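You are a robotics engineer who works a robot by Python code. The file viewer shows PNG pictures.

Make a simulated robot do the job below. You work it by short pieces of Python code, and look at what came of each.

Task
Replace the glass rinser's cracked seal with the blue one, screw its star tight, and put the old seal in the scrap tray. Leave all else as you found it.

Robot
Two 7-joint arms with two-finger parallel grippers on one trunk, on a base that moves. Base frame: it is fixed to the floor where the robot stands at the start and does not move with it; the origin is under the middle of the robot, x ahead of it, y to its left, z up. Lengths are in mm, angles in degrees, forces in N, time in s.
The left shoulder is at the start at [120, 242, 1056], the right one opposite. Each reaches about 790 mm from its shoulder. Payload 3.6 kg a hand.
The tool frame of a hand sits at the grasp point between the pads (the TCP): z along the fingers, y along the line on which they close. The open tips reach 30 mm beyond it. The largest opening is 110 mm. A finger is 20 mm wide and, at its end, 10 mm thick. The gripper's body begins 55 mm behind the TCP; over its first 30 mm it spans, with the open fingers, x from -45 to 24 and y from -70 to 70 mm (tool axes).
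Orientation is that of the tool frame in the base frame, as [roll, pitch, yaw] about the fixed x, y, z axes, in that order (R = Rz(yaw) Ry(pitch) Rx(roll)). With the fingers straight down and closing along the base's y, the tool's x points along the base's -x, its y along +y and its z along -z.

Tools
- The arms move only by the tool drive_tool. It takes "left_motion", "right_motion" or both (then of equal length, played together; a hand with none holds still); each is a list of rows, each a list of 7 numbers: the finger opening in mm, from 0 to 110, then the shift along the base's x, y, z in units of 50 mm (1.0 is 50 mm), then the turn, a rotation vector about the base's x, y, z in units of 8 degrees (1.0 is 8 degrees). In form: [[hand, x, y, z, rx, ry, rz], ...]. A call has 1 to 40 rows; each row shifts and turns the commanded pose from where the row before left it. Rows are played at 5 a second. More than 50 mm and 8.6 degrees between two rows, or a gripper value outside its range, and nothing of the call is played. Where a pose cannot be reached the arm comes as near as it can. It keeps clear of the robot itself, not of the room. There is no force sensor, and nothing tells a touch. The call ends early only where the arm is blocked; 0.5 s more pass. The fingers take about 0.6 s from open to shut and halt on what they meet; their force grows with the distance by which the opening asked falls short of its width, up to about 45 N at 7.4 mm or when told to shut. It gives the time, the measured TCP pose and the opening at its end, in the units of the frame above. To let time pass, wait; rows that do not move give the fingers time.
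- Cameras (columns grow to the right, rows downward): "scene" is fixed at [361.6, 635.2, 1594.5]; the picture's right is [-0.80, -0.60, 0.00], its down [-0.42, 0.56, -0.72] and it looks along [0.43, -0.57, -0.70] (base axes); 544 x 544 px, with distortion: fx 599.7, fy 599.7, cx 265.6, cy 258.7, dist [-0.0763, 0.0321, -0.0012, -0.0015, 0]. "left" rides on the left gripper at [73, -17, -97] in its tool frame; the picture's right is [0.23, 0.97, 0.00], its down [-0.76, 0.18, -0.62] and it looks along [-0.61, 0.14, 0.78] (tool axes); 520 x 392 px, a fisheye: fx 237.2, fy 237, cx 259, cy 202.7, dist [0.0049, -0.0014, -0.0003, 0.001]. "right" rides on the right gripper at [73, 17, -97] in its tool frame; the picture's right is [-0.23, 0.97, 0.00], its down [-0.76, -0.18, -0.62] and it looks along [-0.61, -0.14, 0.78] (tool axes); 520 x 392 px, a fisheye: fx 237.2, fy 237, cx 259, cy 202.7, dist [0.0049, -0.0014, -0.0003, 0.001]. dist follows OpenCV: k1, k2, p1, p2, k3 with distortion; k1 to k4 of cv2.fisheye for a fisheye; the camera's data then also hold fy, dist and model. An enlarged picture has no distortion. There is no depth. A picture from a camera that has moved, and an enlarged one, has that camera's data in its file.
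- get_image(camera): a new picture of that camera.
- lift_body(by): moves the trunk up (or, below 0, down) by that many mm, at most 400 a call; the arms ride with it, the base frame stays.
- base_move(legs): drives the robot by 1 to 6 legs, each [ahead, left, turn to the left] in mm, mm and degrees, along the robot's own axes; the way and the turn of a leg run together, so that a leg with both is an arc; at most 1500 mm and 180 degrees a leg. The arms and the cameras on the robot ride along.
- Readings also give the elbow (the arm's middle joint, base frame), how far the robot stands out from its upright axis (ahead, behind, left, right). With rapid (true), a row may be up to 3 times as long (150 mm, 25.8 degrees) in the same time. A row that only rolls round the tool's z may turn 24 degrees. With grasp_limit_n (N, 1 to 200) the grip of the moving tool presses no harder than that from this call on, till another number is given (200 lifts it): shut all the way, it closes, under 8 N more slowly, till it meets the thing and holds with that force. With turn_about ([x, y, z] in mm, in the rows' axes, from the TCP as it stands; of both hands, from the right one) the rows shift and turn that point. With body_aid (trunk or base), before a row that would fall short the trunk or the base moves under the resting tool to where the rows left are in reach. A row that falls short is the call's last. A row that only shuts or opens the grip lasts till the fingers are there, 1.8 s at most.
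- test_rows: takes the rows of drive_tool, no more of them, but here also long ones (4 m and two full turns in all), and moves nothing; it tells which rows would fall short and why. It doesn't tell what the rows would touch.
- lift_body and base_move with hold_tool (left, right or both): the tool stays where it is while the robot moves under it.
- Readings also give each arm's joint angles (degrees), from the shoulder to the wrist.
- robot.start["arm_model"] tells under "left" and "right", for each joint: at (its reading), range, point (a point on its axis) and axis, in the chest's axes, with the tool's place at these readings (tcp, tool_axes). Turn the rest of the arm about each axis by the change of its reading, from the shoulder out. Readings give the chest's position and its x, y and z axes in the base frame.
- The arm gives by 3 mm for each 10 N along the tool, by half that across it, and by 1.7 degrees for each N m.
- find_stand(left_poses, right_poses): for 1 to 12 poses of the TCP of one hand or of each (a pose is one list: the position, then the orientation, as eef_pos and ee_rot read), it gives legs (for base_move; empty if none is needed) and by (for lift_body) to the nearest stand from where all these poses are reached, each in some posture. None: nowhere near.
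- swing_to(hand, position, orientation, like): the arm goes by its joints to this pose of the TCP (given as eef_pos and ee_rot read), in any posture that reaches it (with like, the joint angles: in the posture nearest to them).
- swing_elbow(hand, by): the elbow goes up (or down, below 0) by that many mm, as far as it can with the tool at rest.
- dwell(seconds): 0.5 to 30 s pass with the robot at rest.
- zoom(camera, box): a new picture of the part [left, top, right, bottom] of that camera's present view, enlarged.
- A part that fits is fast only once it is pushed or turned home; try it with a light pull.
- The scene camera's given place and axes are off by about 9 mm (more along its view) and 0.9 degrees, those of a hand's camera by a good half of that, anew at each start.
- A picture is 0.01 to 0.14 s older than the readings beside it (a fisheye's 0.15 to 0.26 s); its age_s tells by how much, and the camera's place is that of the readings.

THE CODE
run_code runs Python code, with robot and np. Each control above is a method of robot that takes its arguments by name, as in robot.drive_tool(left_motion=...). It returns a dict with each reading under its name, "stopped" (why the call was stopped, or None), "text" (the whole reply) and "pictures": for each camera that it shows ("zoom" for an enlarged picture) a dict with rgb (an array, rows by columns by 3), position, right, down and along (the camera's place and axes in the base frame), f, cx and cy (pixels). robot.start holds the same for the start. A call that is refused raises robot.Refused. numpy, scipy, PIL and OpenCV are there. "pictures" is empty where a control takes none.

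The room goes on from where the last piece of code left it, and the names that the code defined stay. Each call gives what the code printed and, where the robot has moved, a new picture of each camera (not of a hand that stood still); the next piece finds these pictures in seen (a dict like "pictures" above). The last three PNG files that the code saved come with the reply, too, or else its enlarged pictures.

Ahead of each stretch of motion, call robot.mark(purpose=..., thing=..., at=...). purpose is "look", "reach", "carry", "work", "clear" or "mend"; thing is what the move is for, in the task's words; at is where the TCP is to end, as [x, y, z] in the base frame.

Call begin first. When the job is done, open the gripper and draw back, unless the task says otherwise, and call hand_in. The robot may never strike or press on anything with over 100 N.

Request:
begin()

```text
The code runs in /workdir/runs/start0.
time_s: 0.0
left_eef_pos: [402.2, 88.6, 1047.6]
left_ee_rot: [-179.9, -0.2, -179.8]
left_finger_gap: 110.0
left_joint angles: [128.8, 29.4, -78.2, 115.9, -106.2, 125.8, -132.9]
left_elbow: [381.1, 370.4, 1169.8]
right_eef_pos: [350.2, -215.0, 1081.4]
right_ee_rot: [-179.9, -0.1, -180.0]
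right_finger_gap: 110.0
right_joint angles: [132.6, 53.6, -70.5, 128.1, -105.7, 141.6, -150.8]
right_elbow: [302.4, -476.7, 1157.2]
trunk travel left (down, up): [-175.0, 588.0]
robot x, y, heading: [-0.7, 1.8, 0.1]
stands out: [468.0, 270.0, 434.0, 546.0]
chest position: [101.7, 0.9, 1062.1]
chest axes: [[0.9595, 0.0, -0.2819], [0.0, 1.0, 0.0001], [0.2819, -0.0001, 0.9595]]
at 0 s; pictures: scene, right, left
```

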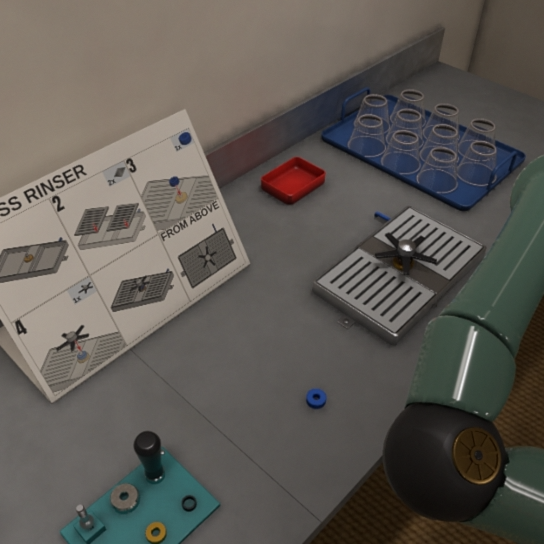

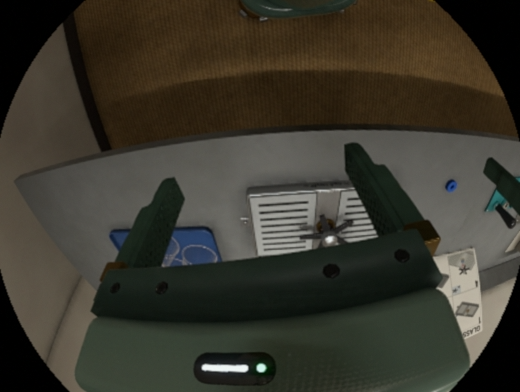

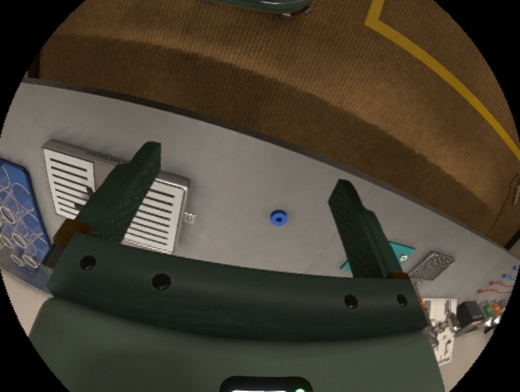

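```python
print(robot.start.keys())
from PIL import Image
def Z(cam, box, name=None):
    r=robot.zoom(camera=cam, box=box)
    p=r['pictures']['zoom']
    if name: Image.fromarray(p['rgb']).save(name)
    return p
z1=Z('scene',[0,100,270,410],'a.png')
z2=Z('scene',[300,185,500,365],'b.png')
z3=Z('scene',[365,215,455,305],'c.png')
print({k:v for k,v in z2.items() if k!='rgb'}, z2['rgb'].shape)
for c in robot.start['pictures']:
    print(c,{k:v for k,v in robot.start['pictures'][c].items() if k!='rgb'})
print(robot.start['arm_model'])
```

```text
dict_keys(['stopped', 'text', 'time_s', 'left_eef_pos', 'left_ee_rot', 'left_finger_gap', 'left_joint angles', 'left_elbow', 'right_eef_pos', 'right_ee_rot', 'right_finger_gap', 'right_joint angles', 'right_elbow', 'trunk travel left (down, up)', 'robot x, y, heading', 'stands out', 'chest position', 'chest axes', 'pictures', 'arm_model'])
{'position': array([ 361.6,  635.2, 1594.5]), 'right': array([-0.8022, -0.597 ,  0.    ]), 'down': array([-0.4169,  0.5602, -0.7158]), 'along': array([ 0.4274, -0.5743, -0.6983]), 'f': 1601.3, 'cx': -92.0, 'cy': 227.2, 'age_s': 0.03} (544, 544, 3)
scene {'position': array([ 361.6,  635.2, 1594.5]), 'right': array([-0.8022, -0.597 ,  0.    ]), 'down': array([-0.4169,  0.5602, -0.7158]), 'along': array([ 0.4274, -0.5743, -0.6983]), 'f': 599.7, 'cx': 265.6, 'cy': 258.7, 'fy': 599.7, 'dist': array([-0.0763,  0.0321, -0.0012, -0.0015,  0.    ]), 'model': 'radial', 'age_s': 0.03}
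right {'position': array([ 277.2, -197.7, 1178.5]), 'right': array([ 2.262e-01,  9.740e-01, -4.000e-04]), 'down': array([ 0.7619, -0.1766,  0.6232]), 'along': array([ 0.607 , -0.1413, -0.782 ]), 'f': 237.2, 'cx': 259.0, 'cy': 202.7, 'fy': 237.0, 'dist': array([ 0.0049, -0.0014, -0.0003,  0.001 ]), 'model': 'fisheye', 'age_s': 0.17}
left {'position': array([ 329.3,   73.1, 1145.3]), 'right': array([-2.279e-01,  9.737e-01, -7.000e-04]), 'down': array([0.763 , 0.179 , 0.6211]), 'along': array([ 0.6048,  0.1411, -0.7838]), 'f': 237.2, 'cx': 259.0, 'cy': 202.7, 'fy': 237.0, 'dist': array([ 0.0049, -0.0014, -0.0003,  0.001 ]), 'model': 'fisheye', 'age_s': 0.249}
{'left': {'at': [128.77, 29.43, -78.23, 115.94, -106.23, 125.77, -132.93], 'range': [[-66.0, 170.0], [-23.0, 147.0], [-147.0, 147.0], [2.0, 144.0], [-164.0, 164.0], [-164.0, 164.0], [-172.0, 172.0]], 'point': [[19.3, 173.8, 0.1], [19.3, 241.8, 0.1], [82.8, 287.8, 51.2], [238.3, 370.2, 183.8], [252.3, 281.8, 220.1], [237.7, 89.5, 254.5], [253.2, 89.5, 201.7]], 'axis': [[0.0, -1.0, 0.0001], [-0.6266, 0.0001, 0.7793], [-0.6788, -0.4914, -0.5457], [0.6915, -0.1776, -0.7002], [0.0747, 0.9817, -0.1753], [0.4674, 0.5913, 0.6572], [-0.2808, 0.0011, 0.9598]], 'slides': [False, False, False, False, False, False, False], 'tcp': [291.1, 89.3, 72.1], 'tool_axes': [[-0.9598, -0.0015, -0.2808], [-0.0012, 1.0, -0.0015], [0.2808, -0.0011, -0.9598]]}, 'right': {'at': [132.57, 53.62, -70.53, 128.07, -105.73, 141.63, -150.8], 'range': [[-66.0, 170.0], [-23.0, 147.0], [-147.0, 147.0], [2.0, 144.0], [-164.0, 164.0], [-164.0, 164.0], [-172.0, 172.0]], 'point': [[19.3, -173.6, 0.1], [19.3, -241.6, 0.1], [60.1, -317.0, 37.7], [165.2, -476.5, 147.6], [180.5, -398.6, 202.7], [179.2, -215.2, 271.2], [194.7, -215.2, 218.5]], 'axis': [[0.0, -1.0, 0.0001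], [0.677, -0.0001, -0.736], [0.4365, -0.8051, 0.4015], [-0.8358, -0.1976, 0.5123], [-0.007, 0.9367, 0.35], [-0.2649, 0.7558, -0.5989], [0.2814, 0.0001, -0.9596]], 'slides': [False, False, False, False, False, False, False], 'tcp': [232.7, -215.2, 88.9], 'tool_axes': [[-0.9596, -0.0005, -0.2814], [-0.0005, 1.0, 0.0], [0.2814, 0.0001, -0.9596]]}}
at 0 s; pictures: a.png, b.png, c.png
```

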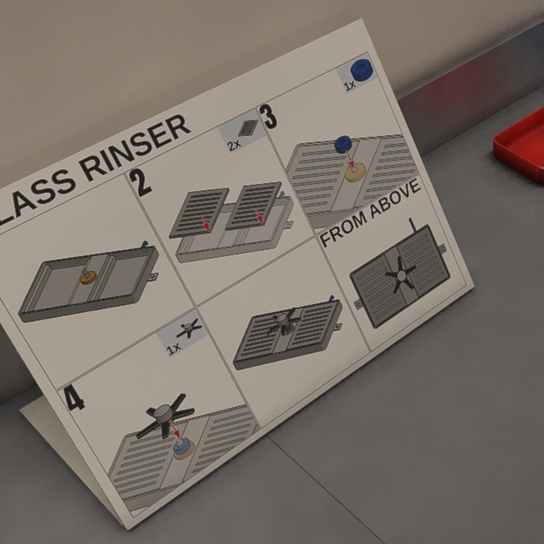

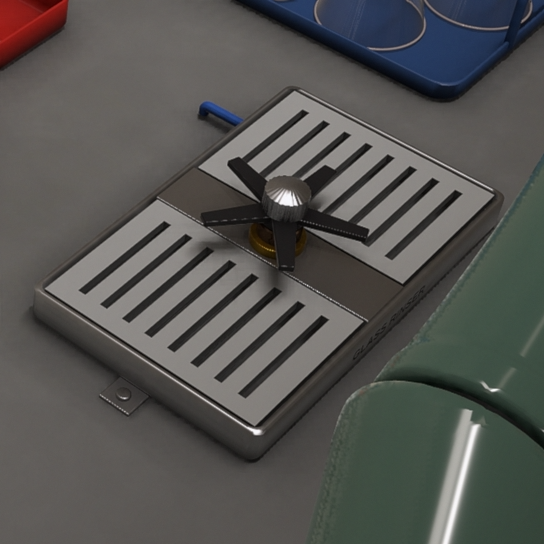

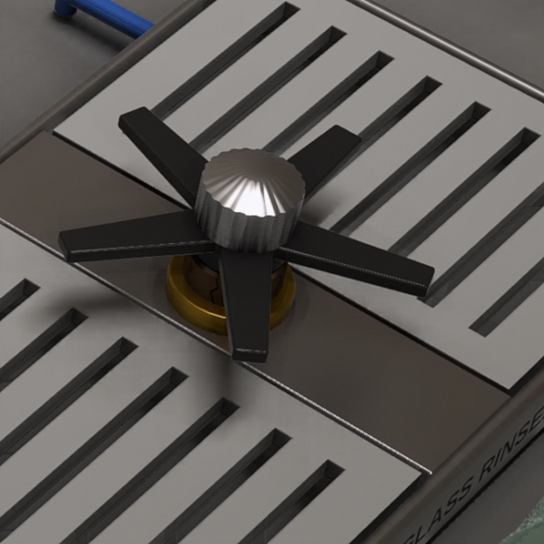

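```python
z4=Z('scene',[130,125,230,235],'a.png')
z5=Z('scene',[20,280,140,400],'b.png')
z6=Z('scene',[270,355,360,445],'c.png')
```

```text
at 0 s; pictures: a.png, b.png, c.png
```

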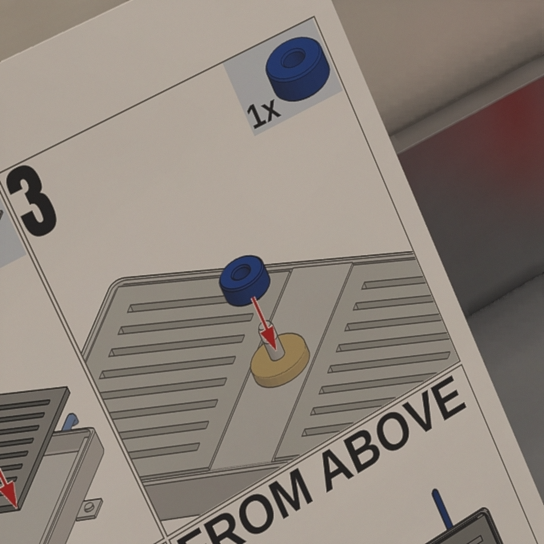

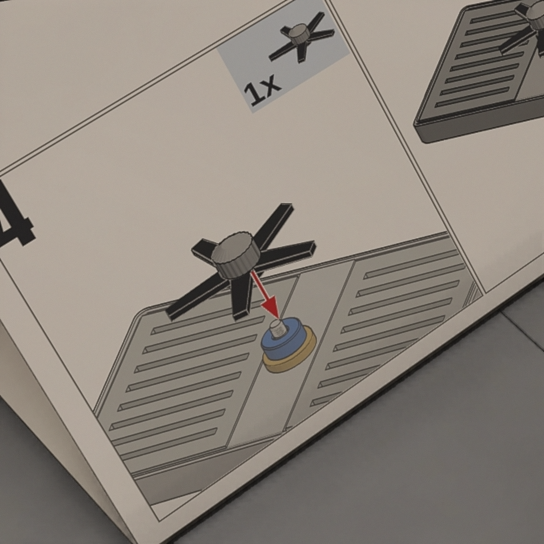

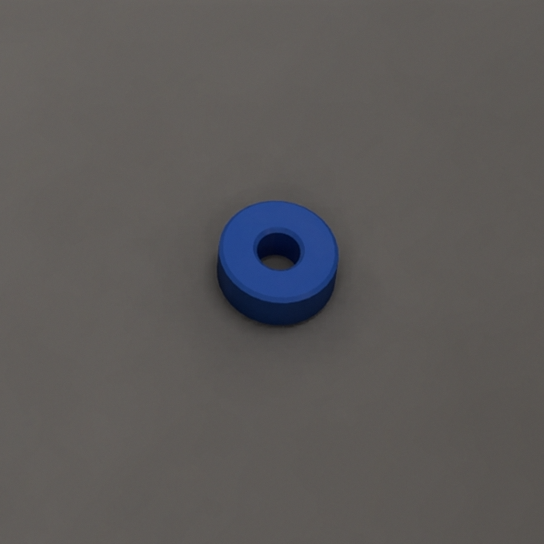

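```python
zr=Z('right',[285,185,385,285],'a.png')
zl=Z('left',[245,185,311,251],'b.png')
zt=Z('scene',[245,135,345,235],'c.png')
for z in (zr,zl,zt):print({k:v for k,v in z.items() if k!='rgb'}, z['rgb'].shape)
```

```text
{'position': array([ 277.2, -197.7, 1178.5]), 'right': array([ 2.262e-01,  9.740e-01, -4.000e-04]), 'down': array([ 0.7619, -0.1766,  0.6232]), 'along': array([ 0.607 , -0.1413, -0.782 ]), 'f': 1030.9, 'cx': -114.1, 'cy': 95.1, 'age_s': 0.17} (520, 520, 3)
{'position': array([ 329.3,   73.1, 1145.3]), 'right': array([-2.279e-01,  9.737e-01, -7.000e-04]), 'down': array([0.763 , 0.179 , 0.6211]), 'along': array([ 0.6048,  0.1411, -0.7838]), 'f': 1817.4, 'cx': 109.2, 'cy': 138.1, 'age_s': 0.249} (520, 520, 3)
{'position': array([ 361.6,  635.2, 1594.5]), 'right': array([-0.8022, -0.597 ,  0.    ]), 'down': array([-0.4169,  0.5602, -0.7158]), 'along': array([ 0.4274, -0.5743, -0.6983]), 'f': 3245.8, 'cx': 111.6, 'cy': 672.0, 'age_s': 0.03} (544, 544, 3)
at 0 s; pictures: a.png, b.png, c.png
```

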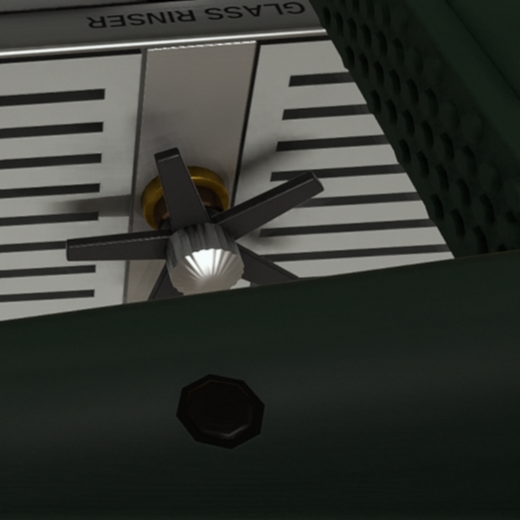

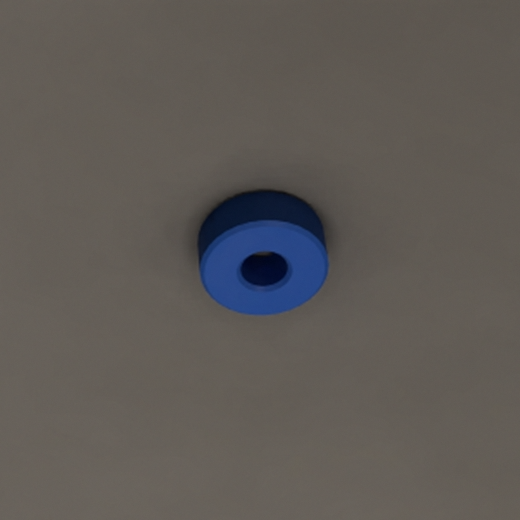

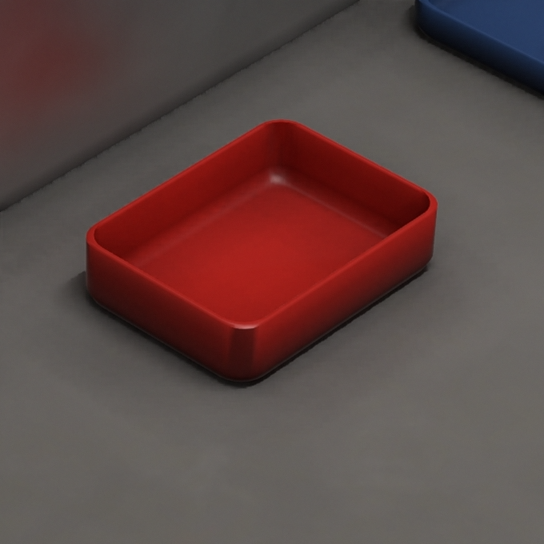

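```python
import cv2
from scipy.spatial.transform import Rotation as Rot
def ray(p,u,v):
    m=p.get('model')
    K=np.array([[p['f'],0,p['cx']],[0,p.get('fy',p['f']),p['cy']],[0,0,1.]])
    pt=np.array([[[u,v]]],float)
    if m=='fisheye': x,y=cv2.fisheye.undistortPoints(pt,K,np.array(p['dist'],float))[0,0]
    elif m=='radial': x,y=cv2.undistortPoints(pt,K,np.array(p['dist'],float))[0,0]
    else: x,y=(u-p['cx'])/p['f'],(v-p['cy'])/p['f']
    d=x*np.array(p['right'])+y*np.array(p['down'])+np.array(p['along'])
    return np.array(p['position'],float),d/np.linalg.norm(d)
def tri(*rs):
    A=np.zeros((3,3));b=np.zeros(3)
    for o,d in rs:
        M=np.eye(3)-np.outer(d,d);A+=M;b+=M@o
    x=np.linalg.solve(A,b)
    return x,[float(np.linalg.norm(np.cross(x-o,d))) for o,d in rs]
def onz(p,u,v,z):
    o,d=ray(p,u,v);return o+d*(z-o[2])/d[2]
def proj(p,X):
    X=np.atleast_2d(np.array(X,float))-np.array(p['position'])
    c=np.stack([X@p['right'],X@p['down'],X@p['along']],1)
    K=np.array([[p['f'],0,p['cx']],[0,p.get('fy',p['f']),p['cy']],[0,0,1.]])
    m=p.get('model')
    if m=='fisheye': return cv2.fisheye.projectPoints(c[None],np.zeros(3),np.zeros(3),K,np.array(p['dist'],float))[0][0]
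    if m=='radial': return cv2.projectPoints(c,np.zeros(3),np.zeros(3),K,np.array(p['dist'],float))[0][:,0]
    return np.stack([p['f']*c[:,0]/c[:,2]+p['cx'],p['f']*c[:,1]/c[:,2]+p['cy']],1)
np.set_printoptions(precision=1,suppress=True)
print('blue',tri(ray(z6,278.5,249),ray(zl,264.5,269)))
print('star top',tri(ray(z3,251,183),ray(zr,205,270)))
print('armtip near',tri(ray(z3,430,275),ray(zr,167,155)))
print('armtip left',tri(ray(z3,250,351),ray(zr,317,180)))
print('armtip right',tri(ray(z3,345,132),ray(zr,68,248)))
print('strip corner',tri(ray(z3,428,472),ray(zr,256,42)))
print('strip corner',tri(ray(z3,511,390),ray(zr,146,50)))
S=robot.start['pictures']
Image.fromarray(S['left']['rgb']).resize((1560,1176),Image.BICUBIC).save('a.png')
Image.fromarray(S['right']['rgb']).resize((1560,1176),Image.BICUBIC).save('b.png')
Image.fromarray(S['scene']['rgb']).resize((1088,1088),Image.BICUBIC).save('c.png')
```

```text
blue (array([606. , 181.6, 814.9]), [8.197051887144625, 8.197051887144655])
star top (array([ 626.9, -137.9,  877.3]), [6.567497336587618, 6.567497336587673])
armtip near (array([ 571.3, -147.7,  862.8]), [5.9434033404688815, 5.94340334046892])
armtip left (array([599.5, -88. , 862.7]), [5.979998934614873, 5.979998934614689])
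armtip right (array([ 619.7, -193.2,  860.5]), [5.848742772805961, 5.8487427728060775])
strip corner (array([ 545.7, -103.9,  832.3]), [6.233375004363517, 6.233375004363414])
strip corner (array([ 539.6, -148.1,  832.9]), [5.841534068427894, 5.841534068427623])
at 0 s; pictures: a.png, b.png, c.png
```

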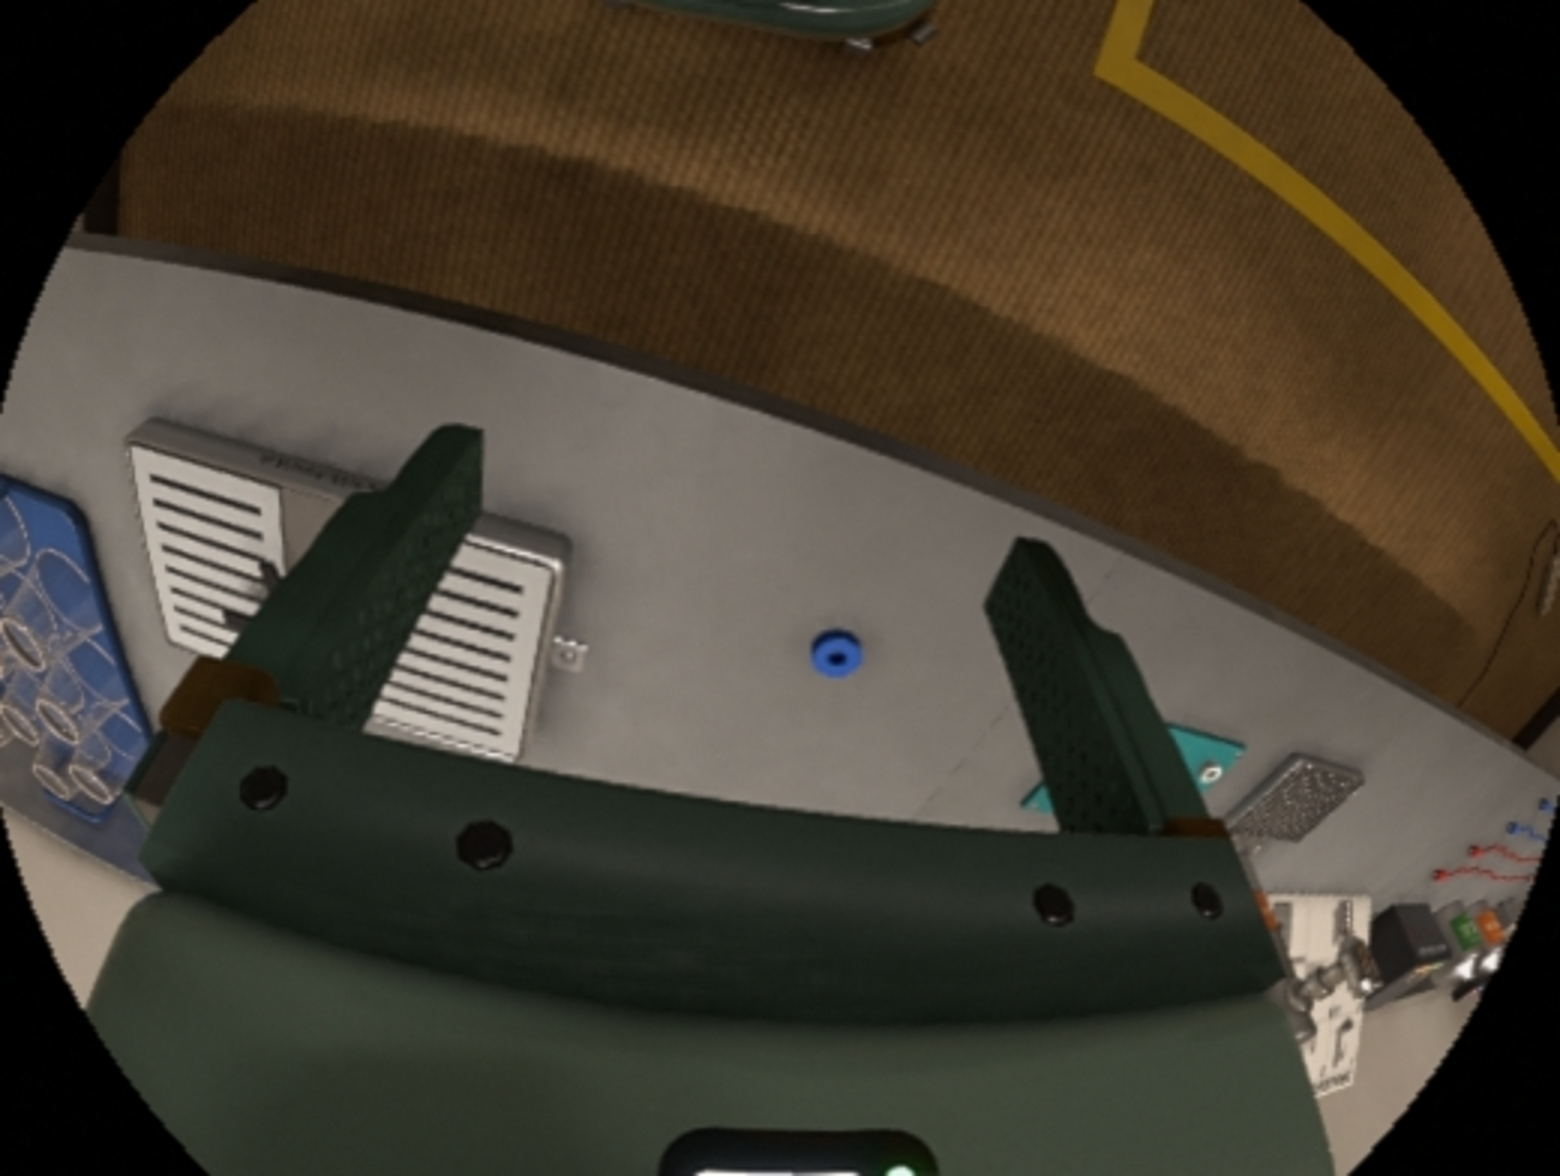

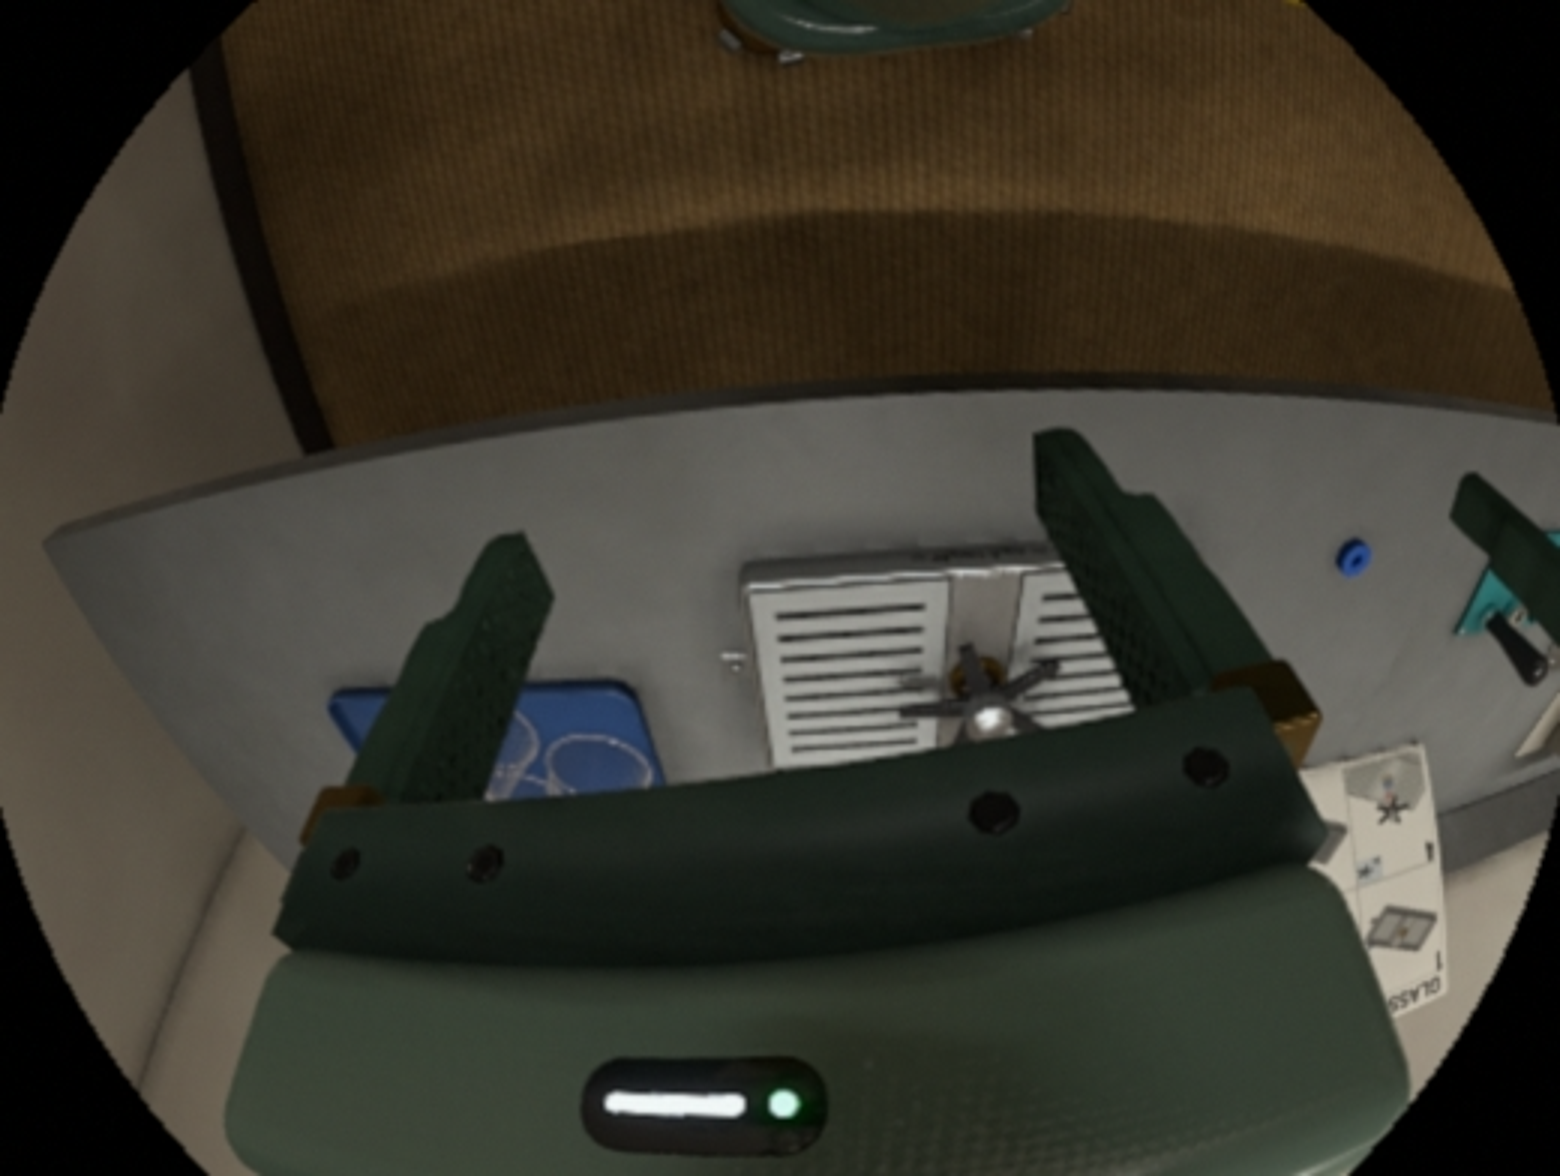

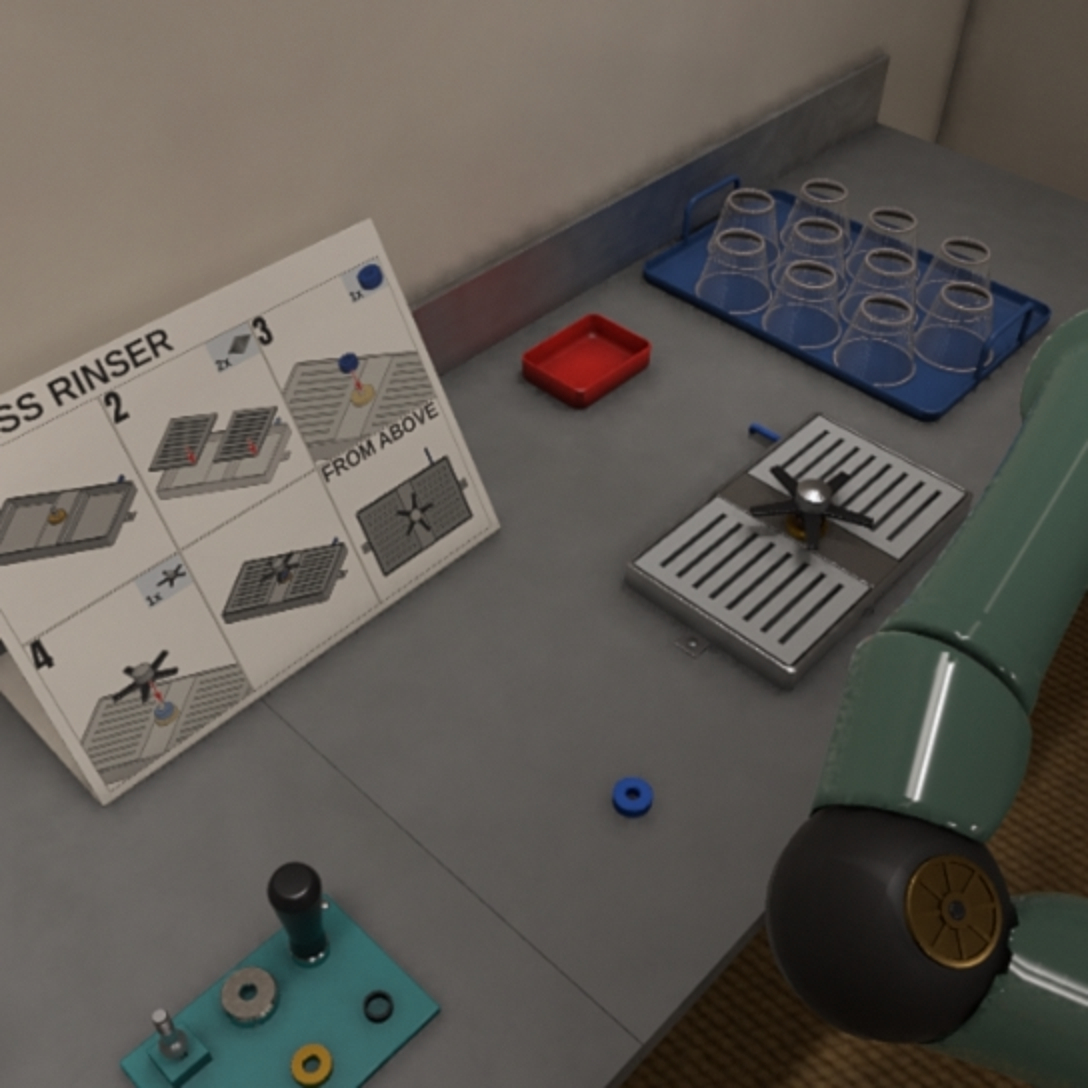

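```python
def gam(rgb,g=0.5):
    return (255*(rgb/255.)**g).astype(np.uint8)
def toolR(r,h): return Rot.from_euler('xyz',r[h+'_ee_rot'],degrees=True).as_matrix()
def toolP(r,h): return np.array(r[h+'_eef_pos'],float)
st=robot.start
fl1=Z('left',[110,130,180,200]); fl2=Z('left',[310,165,380,235])
fr1=Z('right',[130,165,200,235]); fr2=Z('right',[330,130,400,200])
def mark(p,h,r,gap=110,g=0.5):
    im=gam(p['rgb'],g).copy()
    for s in (-1,1):
        for x in (-10,10):
            for y in (gap/2,gap/2+10):
                q=proj(p,toolP(r,h)+toolR(r,h)@np.array([x,s*y,30]))[0]
                cv2.circle(im,(int(q[0]),int(q[1])),3,(255,0,0) if y==gap/2 else (255,255,0),-1)
    return im
Image.fromarray(np.hstack([mark(fl1,'left',st),mark(fl2,'left',st)])).save('a.png')
Image.fromarray(np.hstack([mark(fr1,'right',st),mark(fr2,'right',st)])).save('b.png')
```

```text
at 0 s; pictures: a.png, b.png
```

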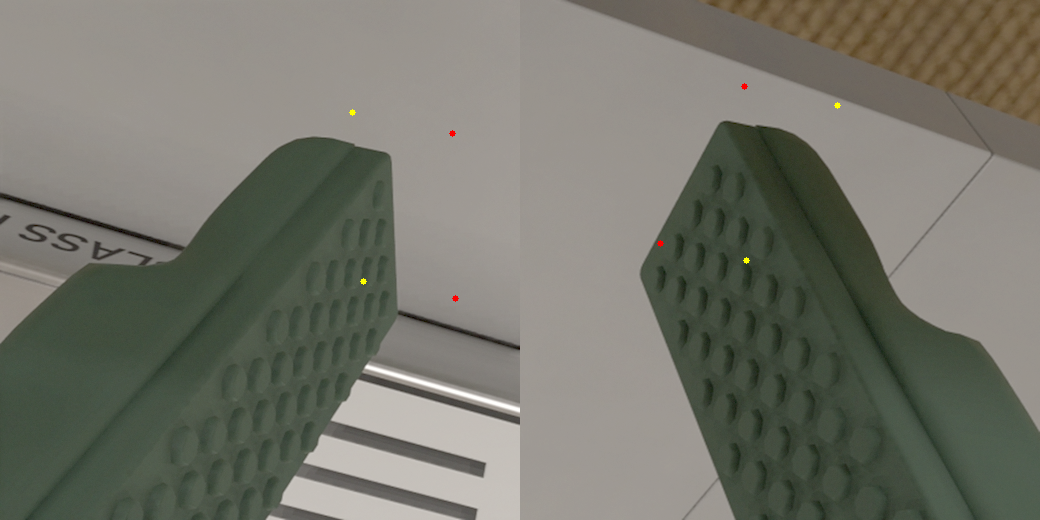

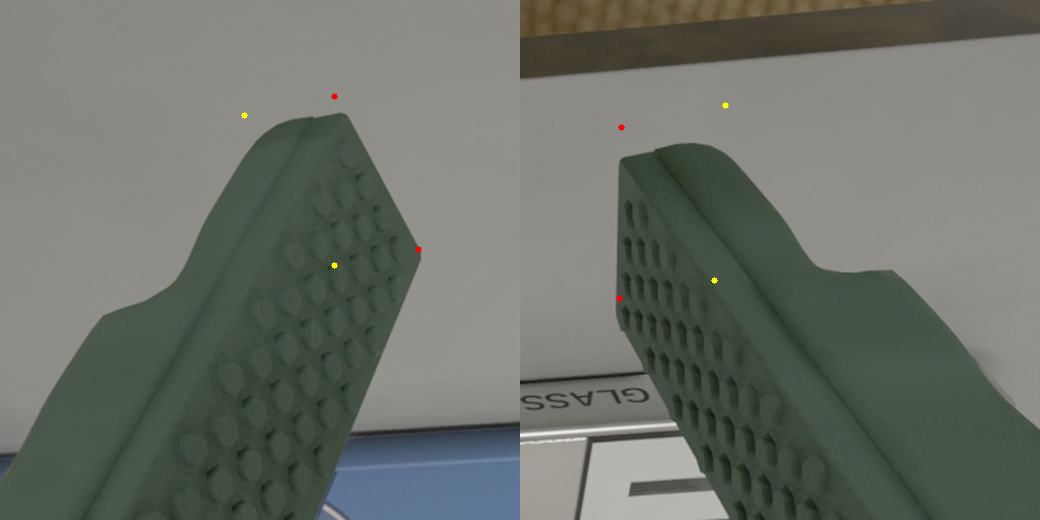

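```python
sA=Z('scene',[305,245,425,365]); sB=Z('scene',[370,195,490,315])
lA=Z('left',[115,160,215,260]); lB=Z('left',[30,130,120,220])
rA=Z('right',[232,170,322,260]); rB=Z('right',[425,160,515,250])
def big(p,s=2,g=0.8): return cv2.resize(gam(p['rgb'],g),None,fx=s,fy=s,interpolation=cv2.INTER_CUBIC)
def save(n,*ims):
    h=max(i.shape[0] for i in ims)
    Image.fromarray(np.hstack([np.pad(i,((0,h-i.shape[0]),(0,0),(0,0))) for i in ims])).save(n)
save('a.png',big(sA));save('b.png',big(lA));save('c.png',big(sB))
```

```text
at 0 s; pictures: a.png, b.png, c.png
```

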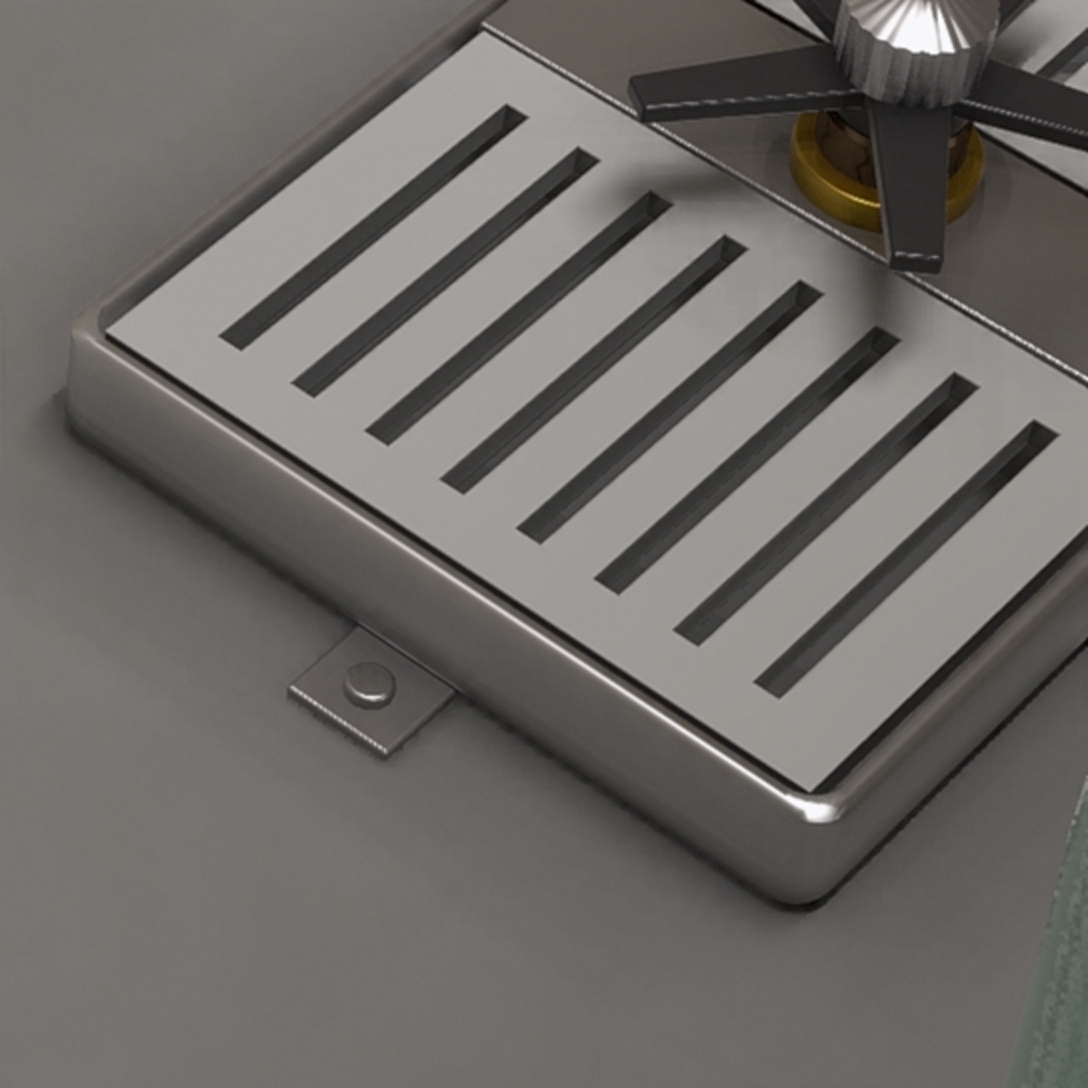

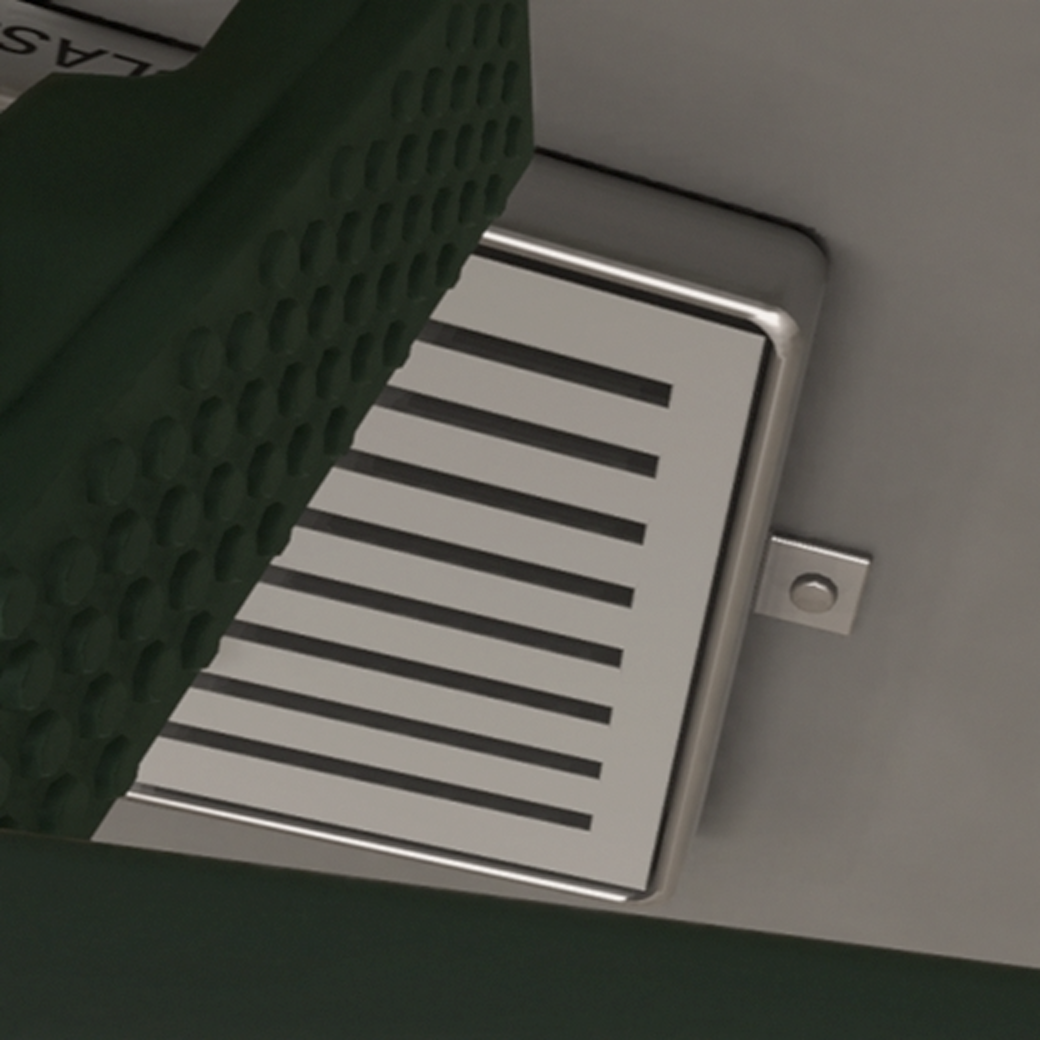

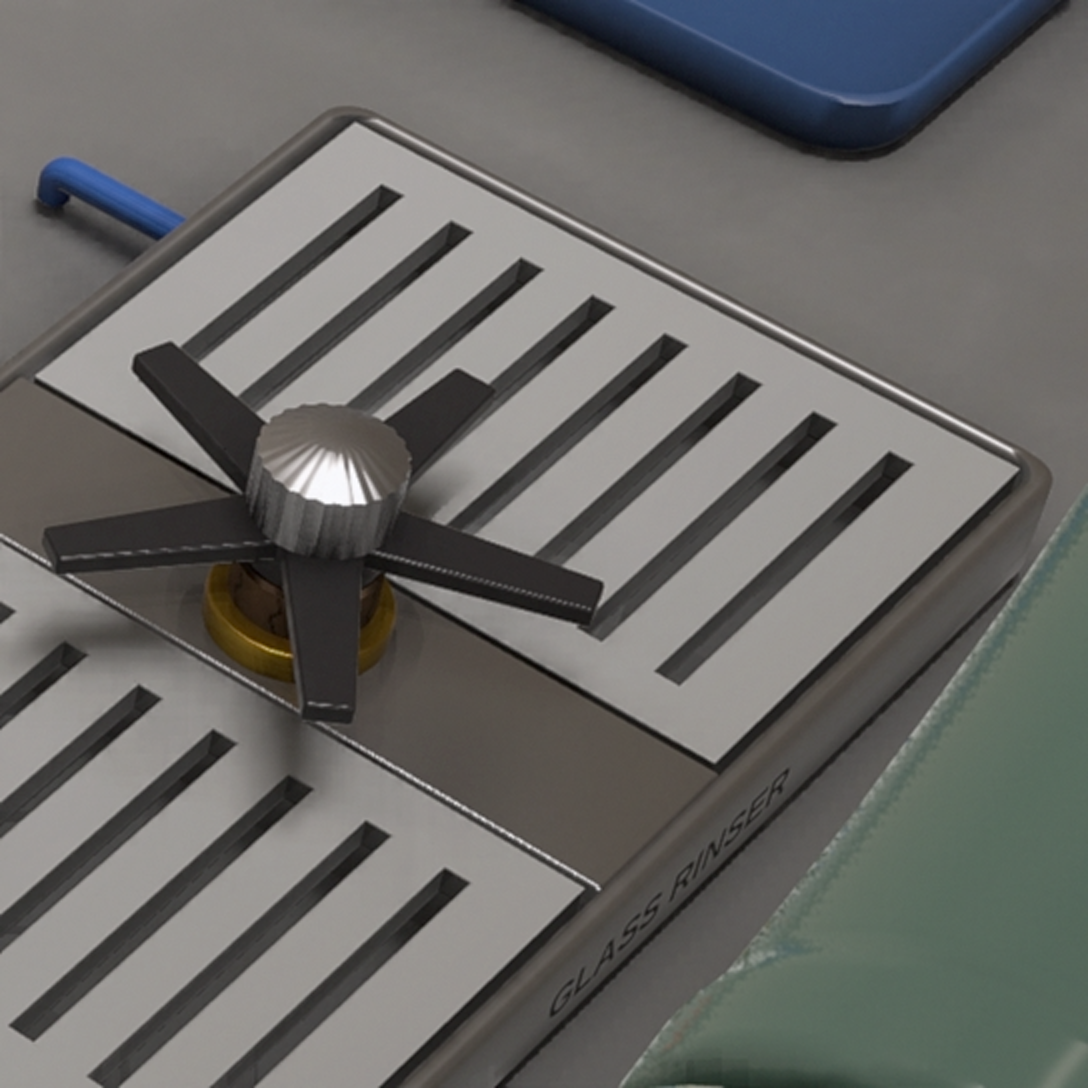

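```python
save('a.png',big(lB));save('b.png',big(rA));save('c.png',big(rB))
```

```text
at 0 s; pictures: a.png, b.png, c.png
```

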